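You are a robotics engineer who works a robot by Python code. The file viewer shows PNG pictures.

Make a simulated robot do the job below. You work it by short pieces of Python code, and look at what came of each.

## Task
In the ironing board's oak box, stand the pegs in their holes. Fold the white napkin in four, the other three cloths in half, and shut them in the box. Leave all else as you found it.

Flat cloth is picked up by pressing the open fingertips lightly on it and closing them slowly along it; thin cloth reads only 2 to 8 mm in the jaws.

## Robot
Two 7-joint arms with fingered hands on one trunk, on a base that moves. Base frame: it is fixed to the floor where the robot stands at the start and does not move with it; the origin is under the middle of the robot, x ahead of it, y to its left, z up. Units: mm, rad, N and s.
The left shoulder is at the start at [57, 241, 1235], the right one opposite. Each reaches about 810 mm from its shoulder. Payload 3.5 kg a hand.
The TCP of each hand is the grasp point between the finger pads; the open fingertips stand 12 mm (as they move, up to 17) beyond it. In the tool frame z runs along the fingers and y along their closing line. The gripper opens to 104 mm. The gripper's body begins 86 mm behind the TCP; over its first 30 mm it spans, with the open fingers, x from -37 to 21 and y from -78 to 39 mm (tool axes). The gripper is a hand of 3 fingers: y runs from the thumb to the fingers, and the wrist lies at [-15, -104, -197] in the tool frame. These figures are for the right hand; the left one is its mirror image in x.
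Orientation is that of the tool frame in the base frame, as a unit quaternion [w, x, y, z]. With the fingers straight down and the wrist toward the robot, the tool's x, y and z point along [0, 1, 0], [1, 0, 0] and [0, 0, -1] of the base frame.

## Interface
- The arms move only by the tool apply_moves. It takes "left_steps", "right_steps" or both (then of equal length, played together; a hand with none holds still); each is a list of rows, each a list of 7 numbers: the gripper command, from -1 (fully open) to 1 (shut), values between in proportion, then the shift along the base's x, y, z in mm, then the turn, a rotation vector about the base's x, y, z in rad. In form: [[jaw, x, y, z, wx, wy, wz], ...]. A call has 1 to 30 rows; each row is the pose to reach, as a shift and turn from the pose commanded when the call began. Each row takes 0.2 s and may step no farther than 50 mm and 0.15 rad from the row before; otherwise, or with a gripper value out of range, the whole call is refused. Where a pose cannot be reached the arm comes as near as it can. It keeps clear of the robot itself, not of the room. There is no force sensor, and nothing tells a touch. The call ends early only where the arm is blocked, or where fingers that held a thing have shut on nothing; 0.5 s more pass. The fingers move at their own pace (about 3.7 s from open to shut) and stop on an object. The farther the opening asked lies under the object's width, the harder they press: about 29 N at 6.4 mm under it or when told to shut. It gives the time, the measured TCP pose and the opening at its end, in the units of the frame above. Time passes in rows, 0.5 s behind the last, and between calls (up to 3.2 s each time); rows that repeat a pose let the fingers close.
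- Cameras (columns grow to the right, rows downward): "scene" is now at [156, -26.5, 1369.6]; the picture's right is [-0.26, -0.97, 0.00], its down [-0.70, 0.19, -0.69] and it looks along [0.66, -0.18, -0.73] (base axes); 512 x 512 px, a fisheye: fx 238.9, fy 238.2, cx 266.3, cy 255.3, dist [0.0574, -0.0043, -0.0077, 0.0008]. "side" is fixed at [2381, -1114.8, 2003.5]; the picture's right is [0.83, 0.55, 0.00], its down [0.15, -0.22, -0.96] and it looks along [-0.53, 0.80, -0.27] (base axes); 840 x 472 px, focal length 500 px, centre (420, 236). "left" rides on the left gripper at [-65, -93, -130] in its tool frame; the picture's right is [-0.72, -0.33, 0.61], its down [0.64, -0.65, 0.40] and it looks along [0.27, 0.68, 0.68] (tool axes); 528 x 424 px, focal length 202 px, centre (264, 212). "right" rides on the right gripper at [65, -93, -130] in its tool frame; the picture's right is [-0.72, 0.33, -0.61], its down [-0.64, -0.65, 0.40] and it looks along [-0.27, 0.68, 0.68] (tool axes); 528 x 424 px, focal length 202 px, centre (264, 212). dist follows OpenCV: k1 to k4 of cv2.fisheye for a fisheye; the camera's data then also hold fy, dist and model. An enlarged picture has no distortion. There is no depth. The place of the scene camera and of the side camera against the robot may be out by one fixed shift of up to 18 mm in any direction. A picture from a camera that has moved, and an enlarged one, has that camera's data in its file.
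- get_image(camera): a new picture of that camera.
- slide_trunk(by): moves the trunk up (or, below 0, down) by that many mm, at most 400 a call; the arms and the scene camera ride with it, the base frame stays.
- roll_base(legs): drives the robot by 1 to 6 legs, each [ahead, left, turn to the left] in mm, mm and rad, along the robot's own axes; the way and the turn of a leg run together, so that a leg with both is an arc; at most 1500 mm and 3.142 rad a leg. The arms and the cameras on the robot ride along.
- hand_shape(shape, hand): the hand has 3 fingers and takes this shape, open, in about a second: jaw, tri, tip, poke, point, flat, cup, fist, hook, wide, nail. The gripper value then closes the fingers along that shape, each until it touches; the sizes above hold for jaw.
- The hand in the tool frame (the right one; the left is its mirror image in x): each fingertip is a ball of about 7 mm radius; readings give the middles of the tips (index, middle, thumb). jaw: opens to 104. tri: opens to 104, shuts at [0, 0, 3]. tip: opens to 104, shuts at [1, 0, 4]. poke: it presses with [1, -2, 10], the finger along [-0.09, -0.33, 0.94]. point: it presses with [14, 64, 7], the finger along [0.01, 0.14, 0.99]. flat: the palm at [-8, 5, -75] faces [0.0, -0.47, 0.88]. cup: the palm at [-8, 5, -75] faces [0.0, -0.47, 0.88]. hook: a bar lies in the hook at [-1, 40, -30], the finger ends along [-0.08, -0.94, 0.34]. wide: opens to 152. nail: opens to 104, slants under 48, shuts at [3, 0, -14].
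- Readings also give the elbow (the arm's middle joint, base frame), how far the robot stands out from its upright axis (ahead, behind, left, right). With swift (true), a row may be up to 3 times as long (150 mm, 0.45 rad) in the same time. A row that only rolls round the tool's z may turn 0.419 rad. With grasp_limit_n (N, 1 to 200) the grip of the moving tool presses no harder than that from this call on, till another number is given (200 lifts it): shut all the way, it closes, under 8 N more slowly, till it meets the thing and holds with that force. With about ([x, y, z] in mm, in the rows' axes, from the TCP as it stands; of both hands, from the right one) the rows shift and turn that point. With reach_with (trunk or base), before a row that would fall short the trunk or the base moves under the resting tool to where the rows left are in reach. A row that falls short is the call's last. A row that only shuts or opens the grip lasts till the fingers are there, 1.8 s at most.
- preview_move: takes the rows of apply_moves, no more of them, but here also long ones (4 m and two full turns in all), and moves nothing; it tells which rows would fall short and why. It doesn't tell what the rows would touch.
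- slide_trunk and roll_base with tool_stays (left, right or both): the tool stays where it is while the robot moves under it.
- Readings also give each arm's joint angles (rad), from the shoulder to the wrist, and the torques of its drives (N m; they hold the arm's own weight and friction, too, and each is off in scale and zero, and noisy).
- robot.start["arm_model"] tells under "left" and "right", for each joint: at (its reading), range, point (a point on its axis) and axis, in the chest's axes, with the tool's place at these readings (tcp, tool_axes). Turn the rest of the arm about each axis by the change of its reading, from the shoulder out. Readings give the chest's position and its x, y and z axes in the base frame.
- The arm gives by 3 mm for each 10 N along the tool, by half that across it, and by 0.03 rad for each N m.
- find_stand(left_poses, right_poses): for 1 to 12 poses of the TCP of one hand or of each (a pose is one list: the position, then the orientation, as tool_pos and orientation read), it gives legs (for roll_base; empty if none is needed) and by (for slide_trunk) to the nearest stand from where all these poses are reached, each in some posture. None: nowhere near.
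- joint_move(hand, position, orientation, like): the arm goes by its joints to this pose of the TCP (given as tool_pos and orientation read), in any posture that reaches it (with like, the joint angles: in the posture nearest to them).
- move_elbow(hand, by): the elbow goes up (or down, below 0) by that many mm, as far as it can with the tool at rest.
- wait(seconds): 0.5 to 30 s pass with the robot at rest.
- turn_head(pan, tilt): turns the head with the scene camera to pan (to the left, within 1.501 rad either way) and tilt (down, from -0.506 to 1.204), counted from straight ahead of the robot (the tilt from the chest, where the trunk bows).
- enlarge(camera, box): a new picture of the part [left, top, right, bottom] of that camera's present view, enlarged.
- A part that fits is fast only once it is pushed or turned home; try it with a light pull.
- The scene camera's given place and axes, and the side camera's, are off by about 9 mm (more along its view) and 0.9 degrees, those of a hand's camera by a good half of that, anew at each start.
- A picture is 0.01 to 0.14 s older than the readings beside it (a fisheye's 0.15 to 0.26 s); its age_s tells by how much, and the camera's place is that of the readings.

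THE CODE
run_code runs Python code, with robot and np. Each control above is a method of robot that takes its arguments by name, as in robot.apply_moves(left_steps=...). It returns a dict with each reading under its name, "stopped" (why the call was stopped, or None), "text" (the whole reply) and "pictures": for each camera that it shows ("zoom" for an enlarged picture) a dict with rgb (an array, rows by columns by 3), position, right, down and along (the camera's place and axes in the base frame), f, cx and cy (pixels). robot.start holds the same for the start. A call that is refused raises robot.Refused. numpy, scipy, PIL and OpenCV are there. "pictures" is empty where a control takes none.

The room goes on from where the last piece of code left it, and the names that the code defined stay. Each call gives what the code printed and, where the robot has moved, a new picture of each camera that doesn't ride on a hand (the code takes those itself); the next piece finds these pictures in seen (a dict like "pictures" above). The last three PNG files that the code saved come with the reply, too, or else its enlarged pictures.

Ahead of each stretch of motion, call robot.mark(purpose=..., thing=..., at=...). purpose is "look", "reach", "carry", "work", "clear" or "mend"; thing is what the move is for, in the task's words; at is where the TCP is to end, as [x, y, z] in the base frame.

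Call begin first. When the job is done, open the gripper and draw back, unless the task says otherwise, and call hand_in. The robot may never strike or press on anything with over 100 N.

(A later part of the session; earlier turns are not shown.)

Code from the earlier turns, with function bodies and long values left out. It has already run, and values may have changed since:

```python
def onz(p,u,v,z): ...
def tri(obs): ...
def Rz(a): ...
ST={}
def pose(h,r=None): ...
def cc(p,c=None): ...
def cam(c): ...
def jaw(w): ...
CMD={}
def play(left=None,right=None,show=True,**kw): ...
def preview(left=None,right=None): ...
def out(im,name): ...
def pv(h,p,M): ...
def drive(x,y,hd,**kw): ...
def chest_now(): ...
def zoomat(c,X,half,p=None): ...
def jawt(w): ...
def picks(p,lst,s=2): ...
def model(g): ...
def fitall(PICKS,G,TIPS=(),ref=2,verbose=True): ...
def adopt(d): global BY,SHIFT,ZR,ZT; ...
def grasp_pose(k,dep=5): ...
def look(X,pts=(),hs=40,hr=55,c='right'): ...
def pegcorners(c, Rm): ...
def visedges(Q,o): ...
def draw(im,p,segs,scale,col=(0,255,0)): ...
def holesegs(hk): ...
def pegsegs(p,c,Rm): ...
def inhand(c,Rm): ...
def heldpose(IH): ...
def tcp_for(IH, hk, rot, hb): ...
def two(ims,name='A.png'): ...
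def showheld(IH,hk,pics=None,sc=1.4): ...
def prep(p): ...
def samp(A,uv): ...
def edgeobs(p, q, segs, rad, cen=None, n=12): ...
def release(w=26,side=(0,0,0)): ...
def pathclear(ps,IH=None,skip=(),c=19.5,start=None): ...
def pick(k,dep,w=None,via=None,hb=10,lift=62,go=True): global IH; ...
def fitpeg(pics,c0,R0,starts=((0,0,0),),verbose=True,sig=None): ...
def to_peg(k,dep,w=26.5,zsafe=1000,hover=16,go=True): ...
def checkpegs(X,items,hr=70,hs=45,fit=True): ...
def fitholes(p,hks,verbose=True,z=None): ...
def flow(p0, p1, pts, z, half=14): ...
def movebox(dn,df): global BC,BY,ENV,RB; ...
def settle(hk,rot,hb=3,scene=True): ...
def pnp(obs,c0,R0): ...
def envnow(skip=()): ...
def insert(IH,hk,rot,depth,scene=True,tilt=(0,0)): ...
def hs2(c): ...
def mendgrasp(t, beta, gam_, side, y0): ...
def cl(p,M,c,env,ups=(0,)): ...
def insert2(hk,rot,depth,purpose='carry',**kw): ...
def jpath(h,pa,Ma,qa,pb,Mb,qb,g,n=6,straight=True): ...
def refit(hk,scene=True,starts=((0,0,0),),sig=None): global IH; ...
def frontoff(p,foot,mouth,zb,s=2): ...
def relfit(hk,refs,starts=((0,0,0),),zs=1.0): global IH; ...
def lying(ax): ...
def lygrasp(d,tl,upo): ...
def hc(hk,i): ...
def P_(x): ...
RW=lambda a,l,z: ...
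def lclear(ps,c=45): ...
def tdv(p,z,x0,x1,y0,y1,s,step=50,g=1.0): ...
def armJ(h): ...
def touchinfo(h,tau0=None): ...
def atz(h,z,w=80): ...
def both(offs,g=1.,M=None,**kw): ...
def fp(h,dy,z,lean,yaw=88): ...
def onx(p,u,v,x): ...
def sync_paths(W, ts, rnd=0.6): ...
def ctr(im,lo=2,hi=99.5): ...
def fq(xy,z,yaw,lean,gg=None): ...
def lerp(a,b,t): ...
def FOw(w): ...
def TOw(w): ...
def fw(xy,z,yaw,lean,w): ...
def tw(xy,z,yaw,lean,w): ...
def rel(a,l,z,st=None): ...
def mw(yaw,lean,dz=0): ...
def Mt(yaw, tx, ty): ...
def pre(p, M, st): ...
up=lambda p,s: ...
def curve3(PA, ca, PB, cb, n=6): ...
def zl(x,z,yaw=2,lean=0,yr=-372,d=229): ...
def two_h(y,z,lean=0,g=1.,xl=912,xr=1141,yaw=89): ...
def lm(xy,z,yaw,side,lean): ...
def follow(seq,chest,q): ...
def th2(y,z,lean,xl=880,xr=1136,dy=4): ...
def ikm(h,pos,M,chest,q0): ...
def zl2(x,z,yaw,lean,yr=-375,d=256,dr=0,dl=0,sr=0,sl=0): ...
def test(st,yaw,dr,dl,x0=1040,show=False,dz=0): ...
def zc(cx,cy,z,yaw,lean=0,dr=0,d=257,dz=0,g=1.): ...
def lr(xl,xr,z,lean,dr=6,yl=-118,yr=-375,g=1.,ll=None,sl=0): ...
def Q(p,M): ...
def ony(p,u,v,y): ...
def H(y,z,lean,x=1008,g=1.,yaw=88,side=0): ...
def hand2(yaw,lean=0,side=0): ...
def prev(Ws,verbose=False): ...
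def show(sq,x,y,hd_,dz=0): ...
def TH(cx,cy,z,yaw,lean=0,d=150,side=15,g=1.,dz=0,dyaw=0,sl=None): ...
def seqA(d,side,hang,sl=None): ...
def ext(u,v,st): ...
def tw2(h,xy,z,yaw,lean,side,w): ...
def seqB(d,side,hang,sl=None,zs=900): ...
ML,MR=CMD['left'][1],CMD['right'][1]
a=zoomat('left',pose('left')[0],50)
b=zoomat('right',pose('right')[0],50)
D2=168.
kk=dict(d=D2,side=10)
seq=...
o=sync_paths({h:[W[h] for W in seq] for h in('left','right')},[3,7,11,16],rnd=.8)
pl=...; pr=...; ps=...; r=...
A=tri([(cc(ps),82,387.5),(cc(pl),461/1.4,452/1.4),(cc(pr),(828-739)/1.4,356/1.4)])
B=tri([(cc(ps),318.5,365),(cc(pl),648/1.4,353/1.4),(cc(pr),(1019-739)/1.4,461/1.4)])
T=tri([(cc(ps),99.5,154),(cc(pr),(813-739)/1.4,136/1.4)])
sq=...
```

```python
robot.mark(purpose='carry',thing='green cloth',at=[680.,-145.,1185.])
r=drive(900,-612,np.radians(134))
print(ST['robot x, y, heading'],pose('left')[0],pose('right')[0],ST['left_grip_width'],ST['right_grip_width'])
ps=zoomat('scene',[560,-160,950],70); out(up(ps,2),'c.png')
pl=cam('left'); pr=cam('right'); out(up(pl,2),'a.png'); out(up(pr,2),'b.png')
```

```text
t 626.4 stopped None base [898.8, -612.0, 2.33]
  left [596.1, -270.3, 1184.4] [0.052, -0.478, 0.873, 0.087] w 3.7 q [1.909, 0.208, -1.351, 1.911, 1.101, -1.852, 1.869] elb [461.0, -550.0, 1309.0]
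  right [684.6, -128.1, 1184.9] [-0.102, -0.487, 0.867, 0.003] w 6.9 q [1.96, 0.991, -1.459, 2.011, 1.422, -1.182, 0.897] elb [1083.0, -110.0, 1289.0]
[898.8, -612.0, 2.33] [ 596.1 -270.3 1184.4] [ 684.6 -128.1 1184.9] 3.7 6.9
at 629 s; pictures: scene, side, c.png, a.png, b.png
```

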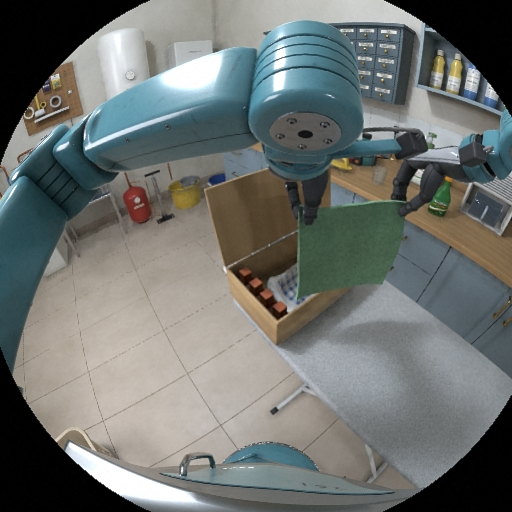

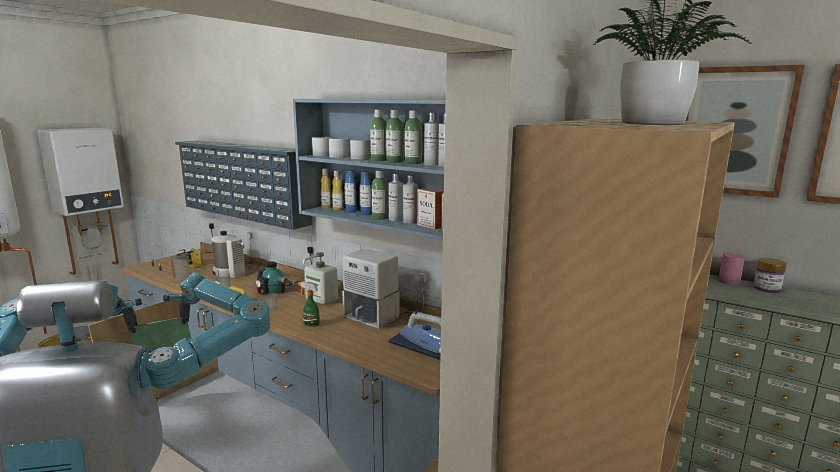

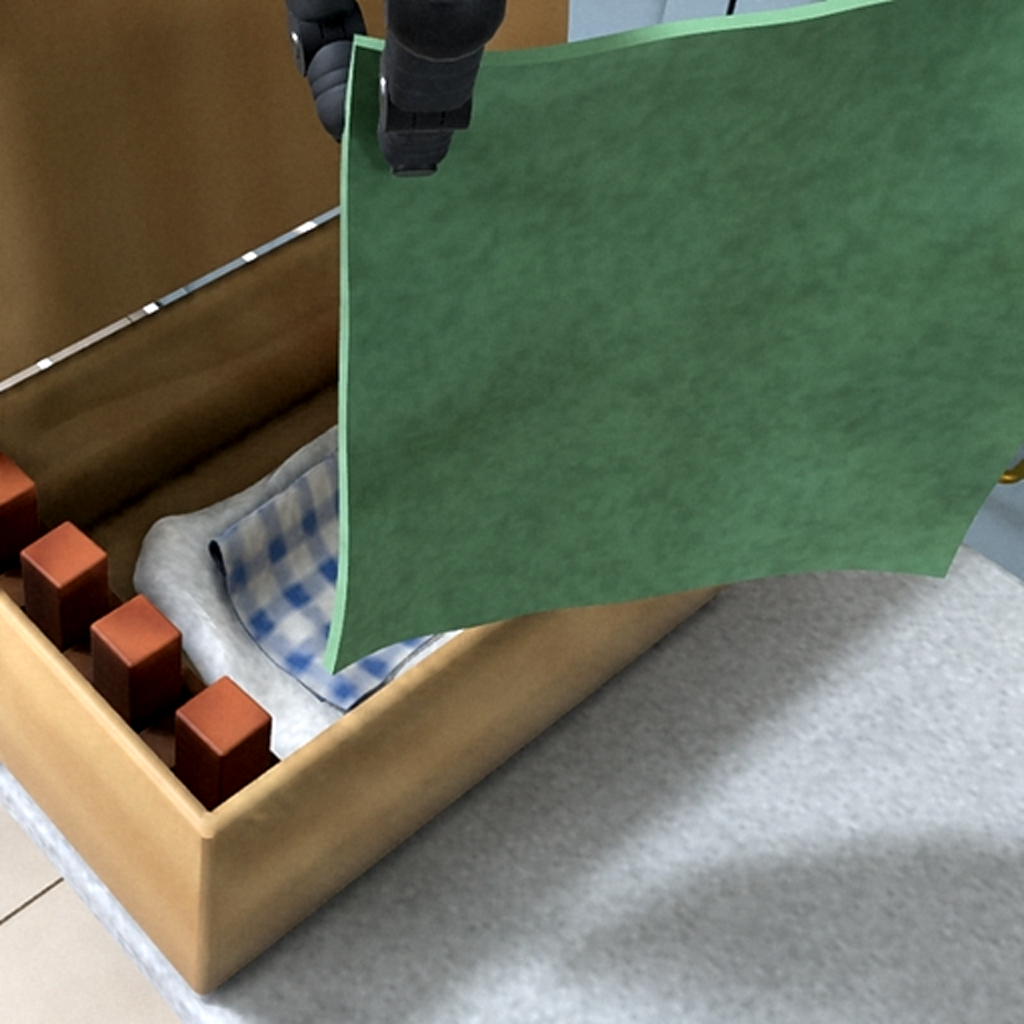

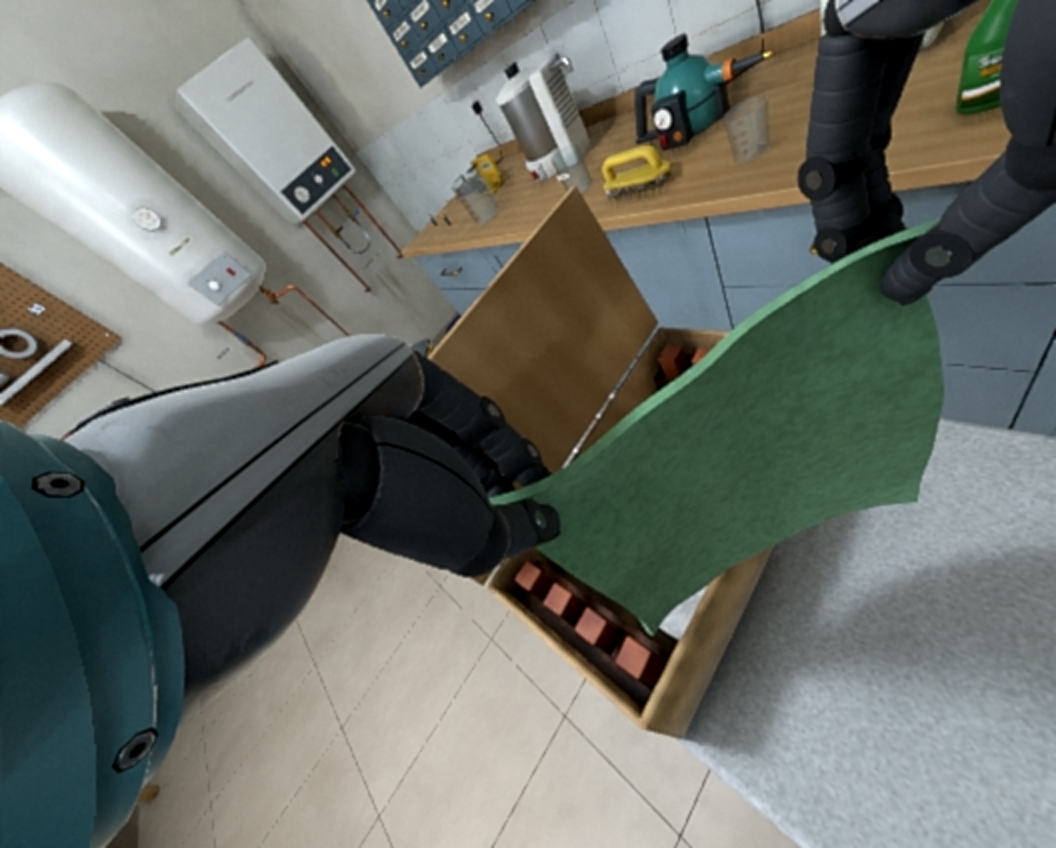

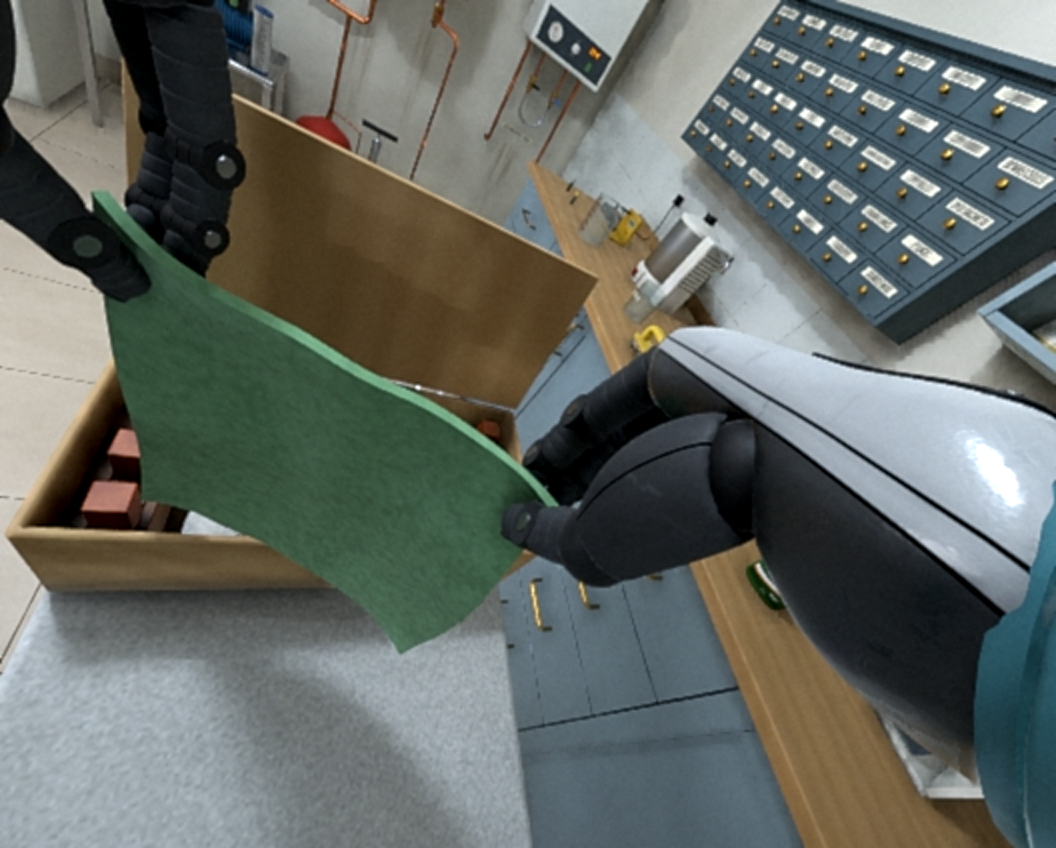

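```python
print(onz(cc(ps),103,414,977).round(0))
robot.mark(purpose='work',thing='green cloth',at=[475.,-63.,1000.])
seq=[TH(608,-178,1183,162,6,**kk),TH(576,-154,1168,176,6,**kk),TH(570,-151,1122,178,6,**kk),TH(568,-151,1085,178,8,**kk),TH(549,-150.5,1067,178,11,**kk),TH(513,-149.5,1035,178,16,**kk),TH(472,-148,1001,178,22,**kk)]
o=sync_paths({h:[W[h] for W in seq] for h in('left','right')},[3,6.5,9,11.5,14,17.5,22],rnd=.6)
print(lclear(o['left'],10).round(0)); pathclear(o['right'],c=10)
r=preview(**o)
if 'every row' in r['text']:
    r=play(**o)
    ps=zoomat('scene',[530,-160,920],45); out(up(ps,2),'c.png')
    pl=cam('left'); pr=cam('right'); out(up(pl,2),'a.png'); out(up(pr,2),'b.png')
```

```text
[ 611. -336.  977.]
[160. 156. 151. 147. 143. 139. 135. 131. 127. 123. 110. 100.  96.  93.  85.  73.  62.  52.  42.  32.  22.  19.]
clear hand [204. 200. 197. 193. 177. 158. 143. 134. 128. 123. 110. 100.  96.  93.  85.  73.  62.  52.  42.  32.  22.  19.] min 19.1
every row is in reach
left fingertips at the last pose, as now bent (base frame): [[463.0, -224.0, 1002.0], [462.0, -242.0, 999.0], [475.0, -232.0, 997.0]]
right fingertips at the last pose, as now bent (base frame): [[469.0, -69.0, 1003.0], [466.0, -54.0, 1000.0], [480.0, -65.0, 998.0]]
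t 634.6 left [ 469.6 -231.3 1001.2] err [0.53 0.65 0.2 ] [ 0.1 -0.1 -0.1] w 3.7 q [1.777, 0.009, -2.009, 1.508, 0.827, -1.73, 2.379] elb [496.0, -502.0, 1252.0] chest [875.7, -584.8, 1235.6]
t 634.6 right [ 476.3  -63.3 1001.7] err [1.37 0.75 0.7 ] [0.  0.1 0.1] w 6.7 q [1.367, 0.339, -1.201, 0.82, 1.885, -0.705, -0.661] elb [895.0, -148.0, 1154.0] chest [875.7, -584.8, 1235.6]
at 635 s; pictures: scene, side, c.png, a.png, b.png
```

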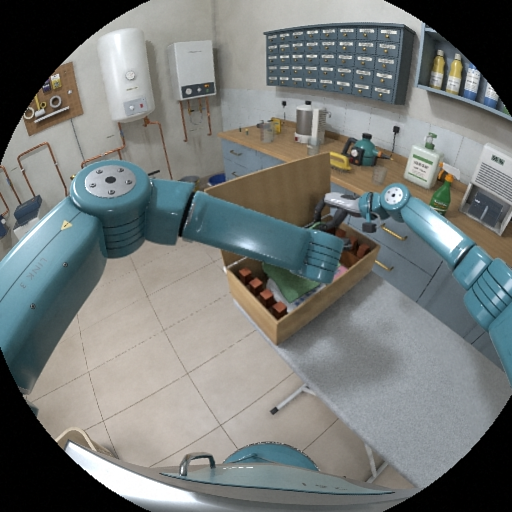

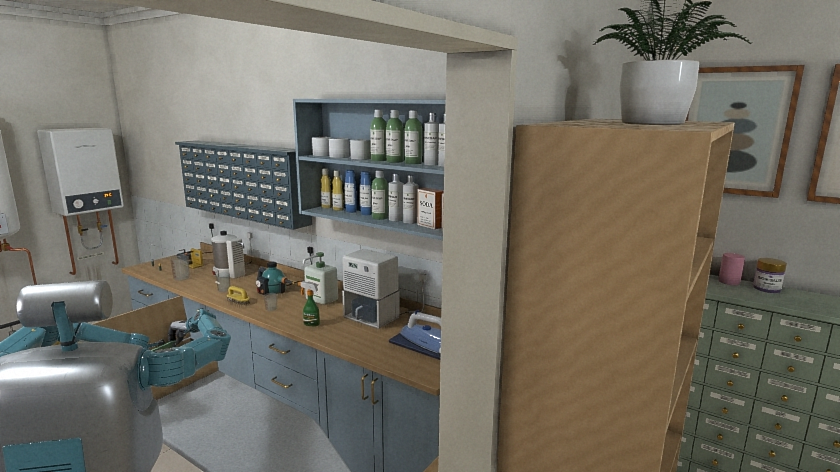

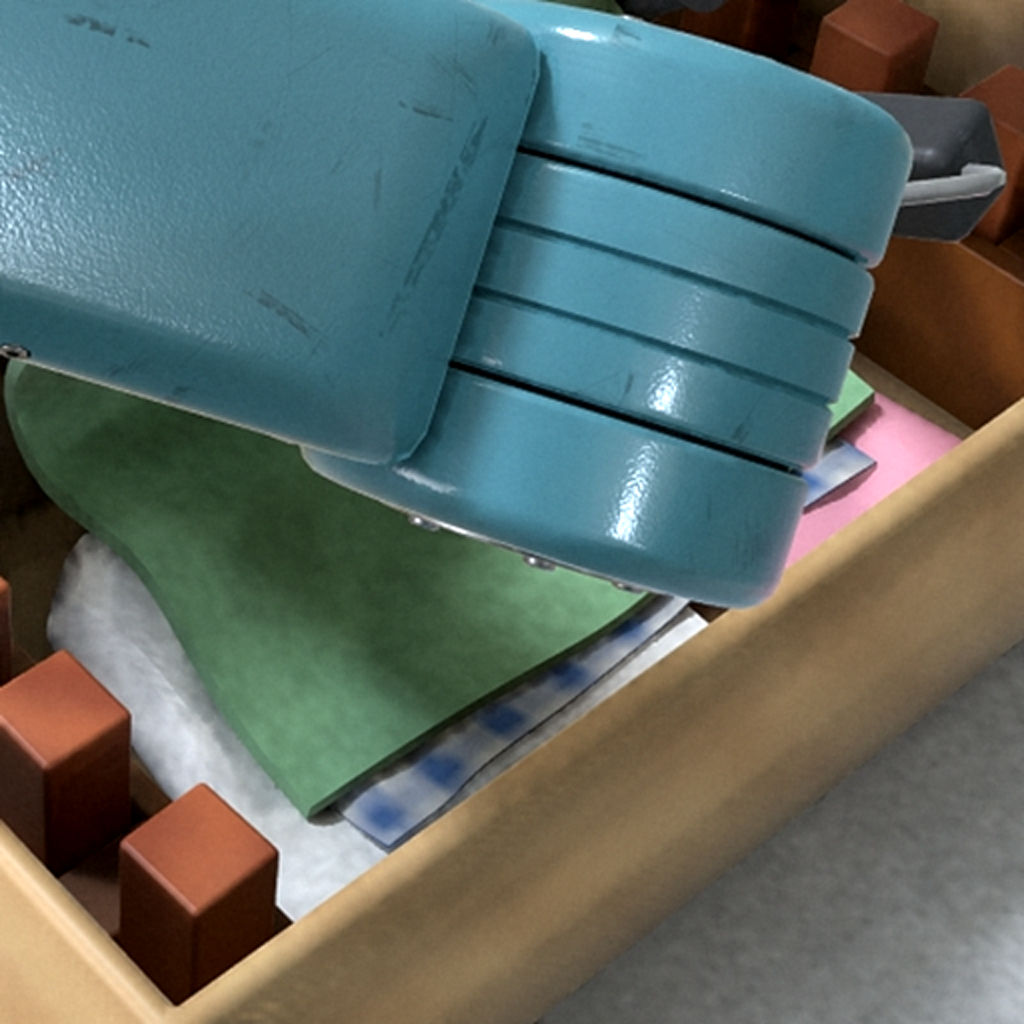

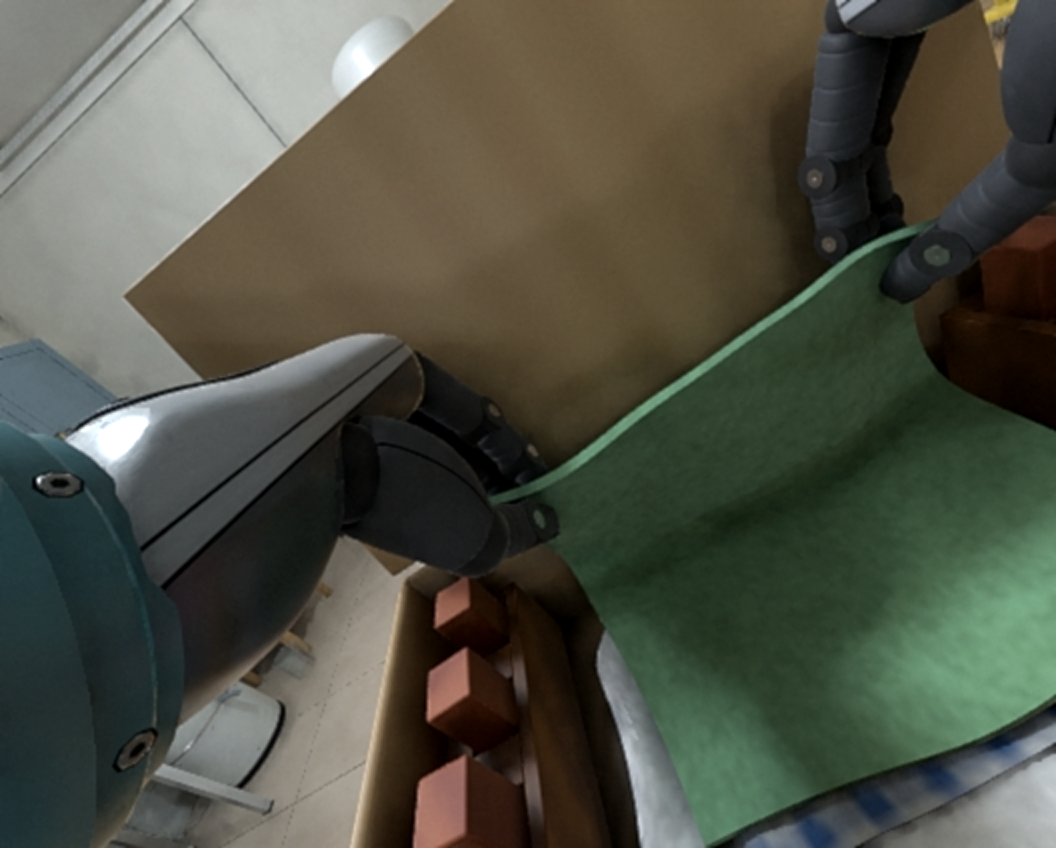

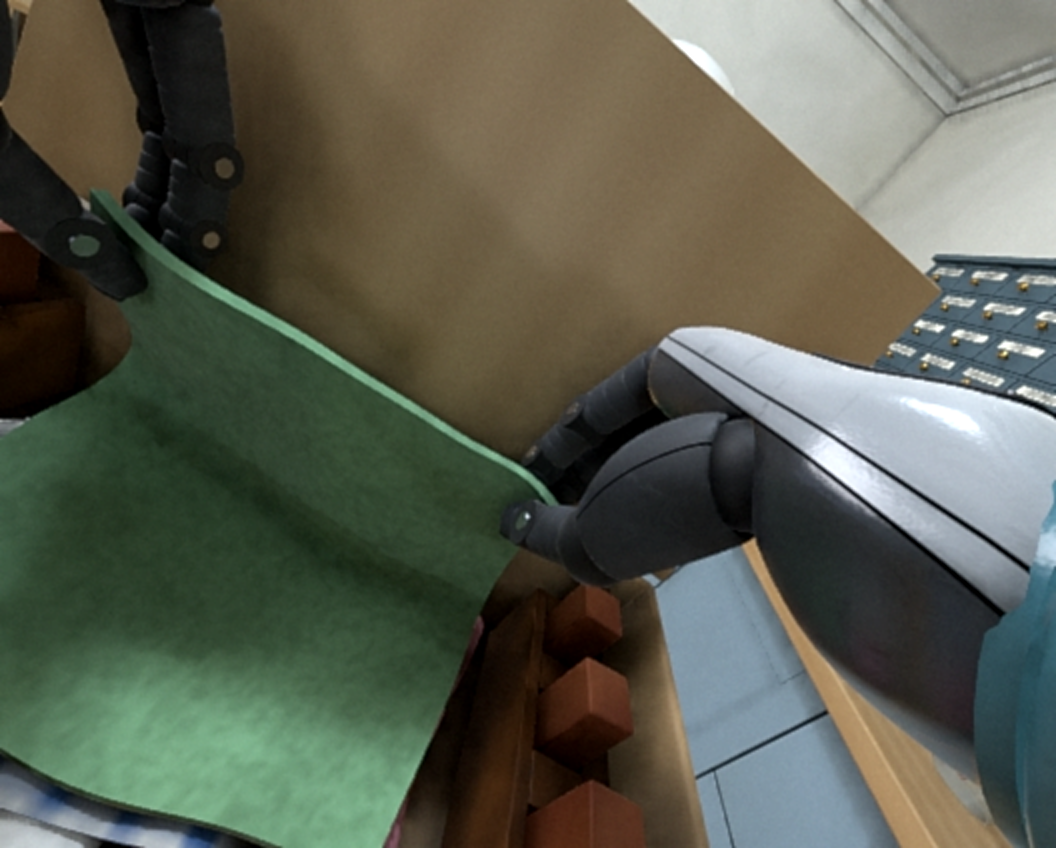

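```python
print('near bottom corner',tri([(cc(ps),155.5,405.5),(cc(pl),353,423)]))
print(curve3(cc(ps),np.array([(360,778),(430,731),(520,677),(600,625)])/2,cc(pl),np.array([(707,845),(800,803),(900,770),(960,745),(1020,716),(1056,695)])/2))
for z in (900,905,910): print('far',onz(cc(ps),436.5,194,z).round(0))
for u,v in[(0,748),(80,790),(160,812),(280,842)]: print('r',onz(cc(pr),u/2,v/2,908).round(0))
print('side profile',curve3(cc(ps),np.array([(8,375),(12,425),(50,495),(100,540),(160,600),(230,720)])/2,cc(pl),np.array([(545,545),(575,575),(600,620),(630,680),(670,760),(707,845)])/2))
```

```text
near bottom corner (array([ 554.79, -242.42,  897.35]), array([0.97, 0.97]))
[[ 552.  -222.3  887.9    0.1]
 [ 553.6 -201.   888.8    0. ]
 [ 557.6 -175.1  891.5    0.2]
 [ 559.2 -148.5  891.1    0.1]]
far [557. -42. 900.]
far [559. -47. 905.]
far [562. -52. 910.]
r [ 563. -161.  908.]
r [ 565. -138.  908.]
r [ 564. -117.  908.]
r [561. -83. 908.]
side profile [[ 452.4 -243.   956.8    0.1]
 [ 452.4 -242.4  940.1    0.1]
 [ 465.9 -242.3  926.8    0.1]
 [ 482.3 -241.   924.2    0.1]
 [ 502.3 -240.1  920.     0.2]
 [ 528.3 -241.6  902.3    0. ]]
at 635 s; pictures: none, as the robot has not moved
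```

```python
robot.mark(purpose='work',thing='green cloth',at=[530.,-65.,925.])
seq=[TH(492,-148,986,178,24,**kk),TH(514,-148.5,958,178,22,**kk),TH(527,-149,925,178,17,**kk)]
o=sync_paths({h:[W[h] for W in seq] for h in('left','right')},[3.5,7,11],rnd=.7)
cl=lclear(o['left'],10); print(cl.round(0)); cr=pathclear(o['right'],c=10)[0]
r=preview(**o)
if 'every row' in r['text'] and min(cl.min(),cr)>5:
    r=play(**o)
    ps=zoomat('scene',[530,-160,920],45); out(up(ps,2),'c.png')
    pl=cam('left'); pr=cam('right'); out(up(pl,2),'a.png'); out(up(pr,2),'b.png')
```

```text
[21. 27. 33. 38. 43. 40. 36. 29. 23. 17. 14.]
clear hand [21. 27. 33. 38. 41. 36. 32. 29. 23. 17. 14.] min 14.5
every row is in reach
left fingertips at the last pose, as now bent (base frame): [[517.0, -225.0, 926.0], [517.0, -243.0, 922.0], [531.0, -233.0, 921.0]]
right fingertips at the last pose, as now bent (base frame): [[523.0, -70.0, 926.0], [521.0, -55.0, 923.0], [535.0, -67.0, 923.0]]
t 637.4 left [ 523.9 -233.2  925.1] err [-0.17 -0.25  0.1 ] [ 0.1 -0.1  0.1] w 3.7 q [1.433, -0.028, -1.806, 1.438, 0.546, -1.847, 2.323] elb [512.9, -501.0, 1153.0] chest [875.3, -584.7, 1234.4]
t 637.4 right [530.6 -65.  925.8] err [0.67 0.05 0.8 ] [0.  0.3 0.1] w 6.7 q [1.258, 0.478, -1.286, 0.979, 1.892, -0.639, -0.651] elb [939.0, -138.0, 1126.0] chest [875.3, -584.7, 1234.4]
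at 638 s; pictures: scene, side, c.png, a.png, b.png
```

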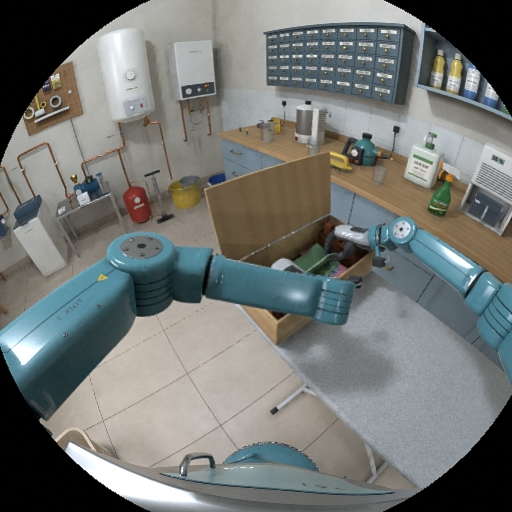

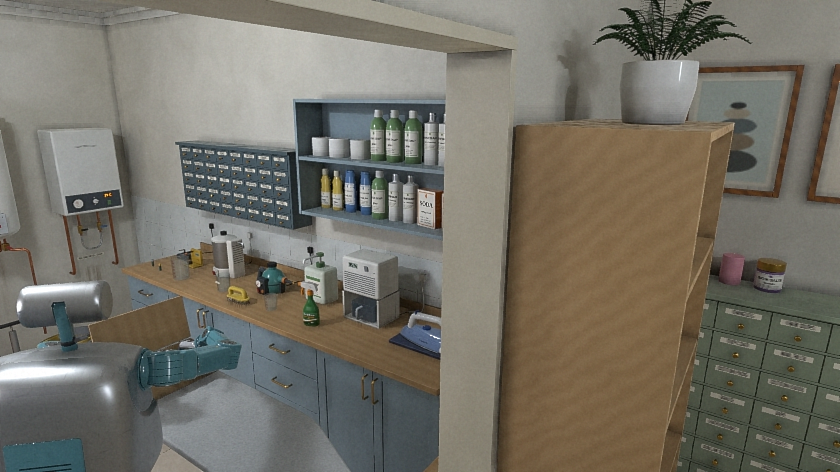

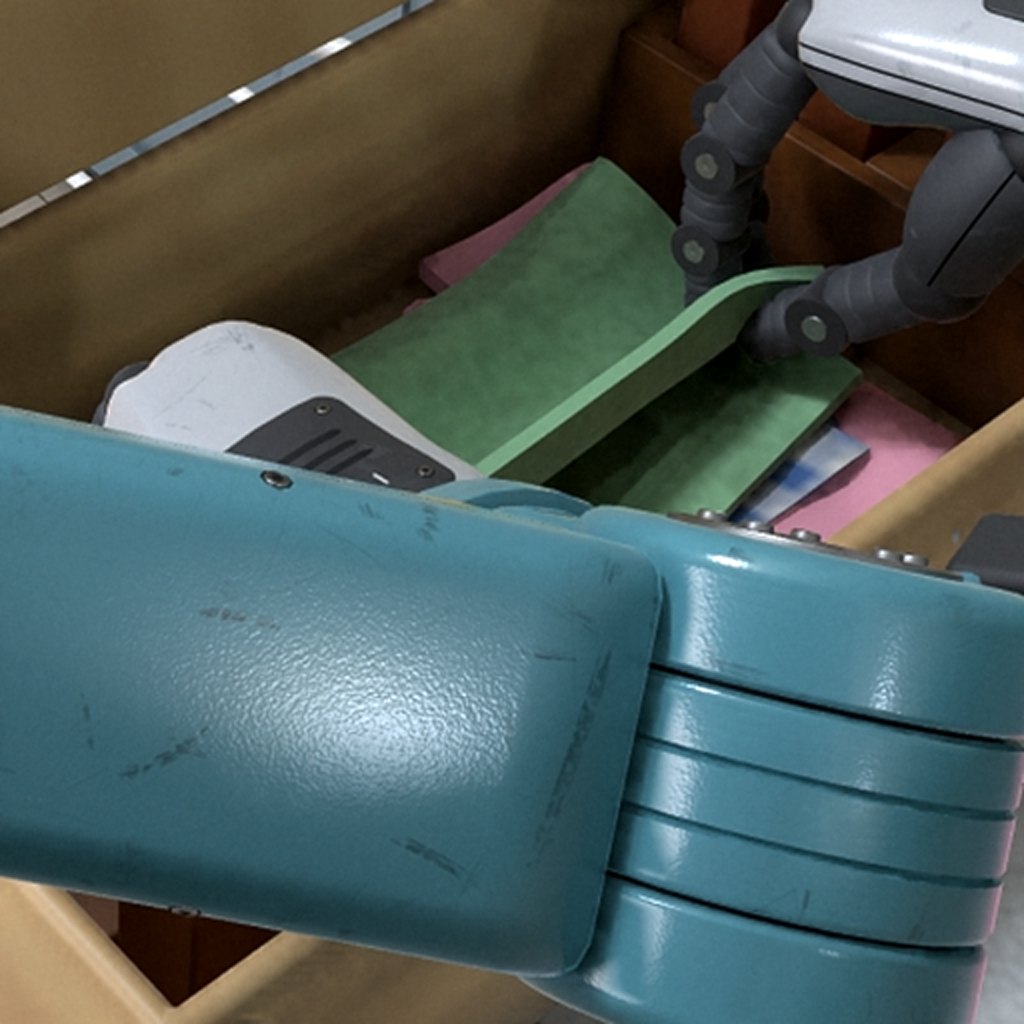

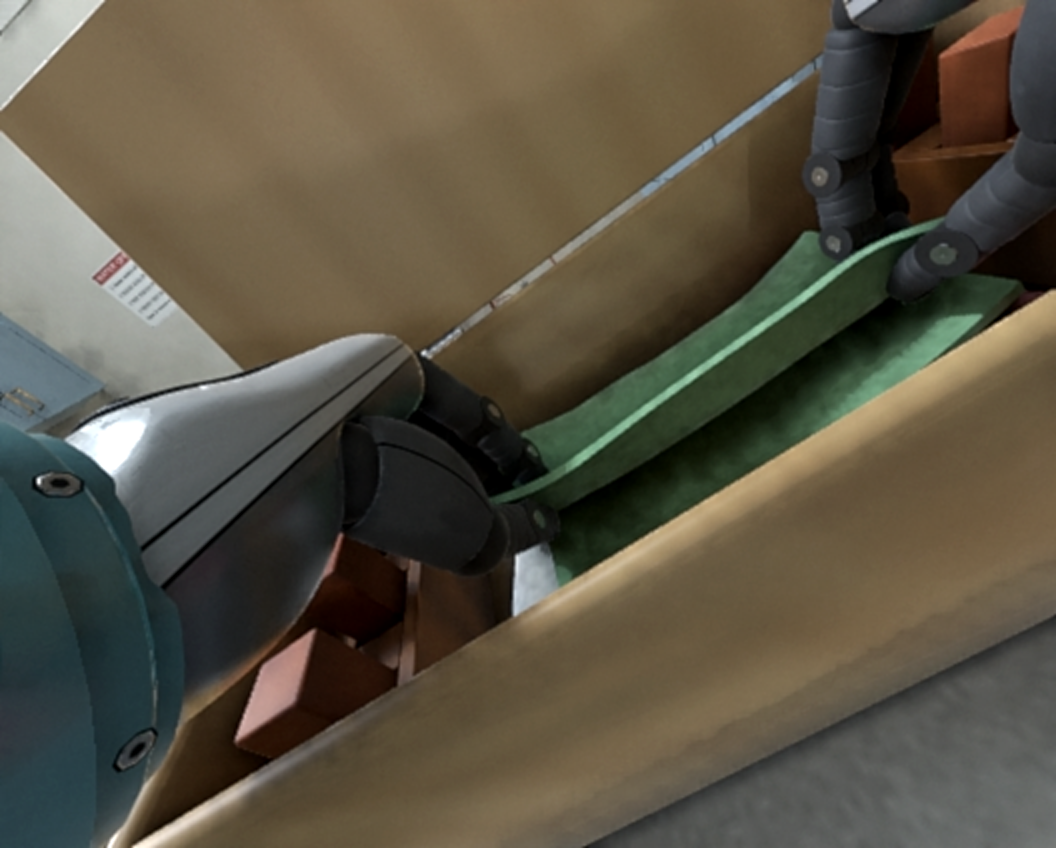

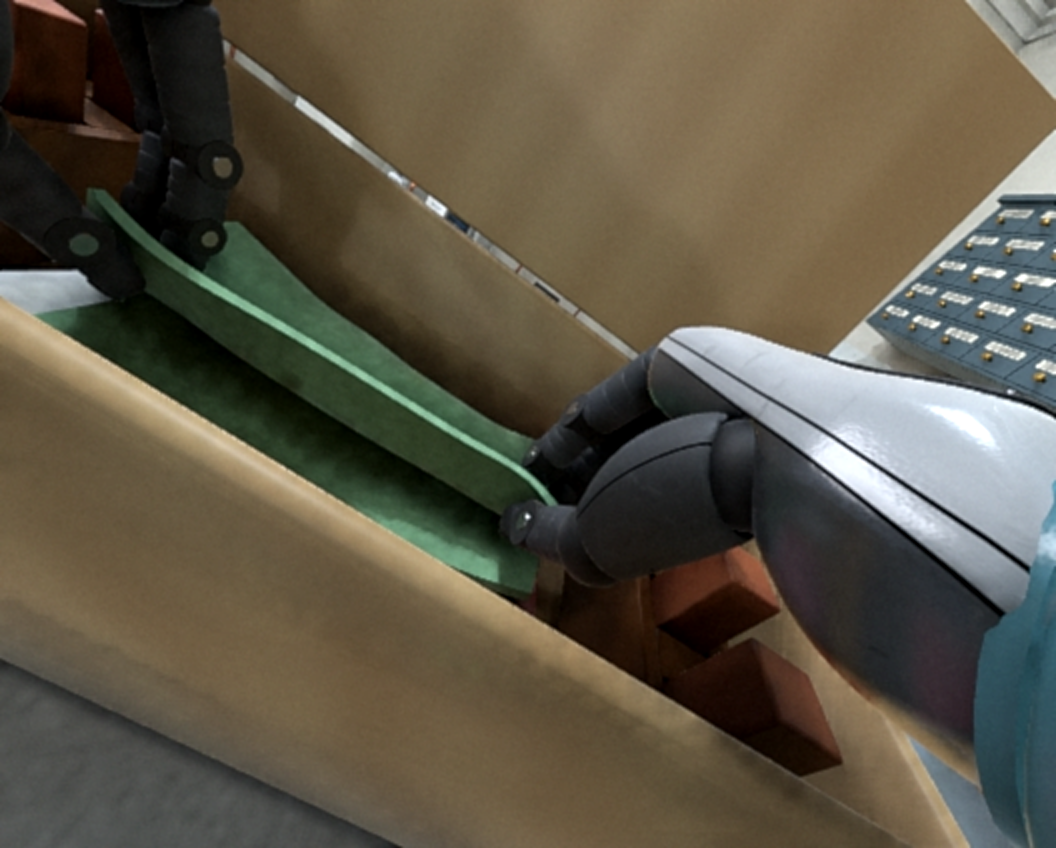

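```python
print('far bottom corner',tri([(cc(pl),511,141),(cc(pr),266,296.5),(cc(ps),430.5,186)]))
print('fold far',tri([(cc(ps),301,78),(cc(pl),403,115.5)]))
print('fold near',[onz(cc(pr),116,110.5,z).round(0) for z in (920,928,935)])
print('hem',curve3(cc(pl),np.array([(560,473),(620,427),(700,372),(790,305),(860,254)])/2,cc(pr),np.array([(100,192),(140,236),(200,280),(300,342),(400,398),(500,456),(540,485)])/2))
print('hem far corner',tri([(cc(ps),411,133),(cc(pl),472,110)]))
```

```text
far bottom corner (array([558.34, -52.66, 915.67]), array([1.19, 0.33, 1.41]))
fold far (array([467.26, -47.58, 925.68]), array([1.25, 1.25]))
fold near [array([ 455., -253.,  920.]), array([ 470., -242.,  928.]), array([ 483., -234.,  935.])]
hem [[ 553.1 -209.5  954.2    0. ]
 [ 462.1 -176.7  886.5    0.1]
 [ 508.7 -138.1  922.2    0. ]
 [ 508.2  -91.7  924.2    0. ]
 [ 546.5  -91.9  952.5    2. ]]
hem far corner (array([543.59, -60.01, 943.98]), array([0.61, 0.61]))
at 638 s; pictures: none, as the robot has not moved
```

```python
robot.mark(purpose='clear',thing='green cloth',at=[688.,-72.,1075.])
seq=[TH(527,-149,926,178,16,g=jaw(14),**kk),TH(533,-149,929,178,12,g=jaw(22),**kk),TH(549,-149,942,178,4,g=jaw(24),**kk),TH(556,-149,1000,178,0,g=jaw(26),**kk),
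     TH(590,-158,1060,172,0,g=jaw(28),d=180,side=9),TH(650,-175,1075,160,0,g=jaw(28),d=220,side=6)]
o=sync_paths({h:[W[h] for W in seq] for h in('left','right')},[3,5,8.5,11.5,14.5,18],rnd=.4)
cl=lclear(o['left'],19); print(cl.round(0)); cr=pathclear(o['right'],c=19)[0]
r=preview(**o)
if 'every row' in r['text'] and min(cl.min(),cr)>3:
    r=play(**o)
    ps=zoomat('scene',[530,-160,920],45); out(up(ps,2),'c.png')
    pl=zoomat('left',[525,-150,905],100); pr=zoomat('right',[525,-150,905],100); out(up(pl,2),'a.png'); out(up(pr,2),'b.png')
```

```text
[13. 14. 14. 15. 16. 15. 14. 12. 14. 21. 32. 40. 54. 71. 77. 82. 87. 89.]
clear hand [13. 14. 14. 15. 16. 15. 14. 12. 14. 21. 32. 37. 51. 70. 77. 83. 93. 98.] min 11.8
every row is in reach
left fingertips at the last pose, as now bent (base frame): [[608.0, -269.0, 1073.0], [602.0, -286.0, 1071.0], [619.0, -281.0, 1073.0]]
right fingertips at the last pose, as now bent (base frame): [[680.0, -74.0, 1074.0], [684.0, -59.0, 1071.0], [693.0, -75.0, 1074.0]]
t 641.6 left [ 612.3 -278.3 1075.4] err [-0.08  0.07  0.4 ] [0.  0.1 0.2] w 27.4 q [1.902, 0.096, -1.663, 1.869, 1.196, -1.759, 2.231] elb [483.0, -523.0, 1301.0] chest [875.7, -585.2, 1236.8]
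t 641.6 right [ 688.7  -72.1 1075.6] err [ 1.08 -0.47  0.6 ] [ 0.2 -0.1 -0.1] w 26.0 q [1.712, 0.99, -1.503, 1.792, 1.461, -1.025, 0.417] elb [1076.0, -104.0, 1244.0] chest [875.7, -585.2, 1236.8]
at 642 s; pictures: scene, side, c.png, a.png, b.png
```

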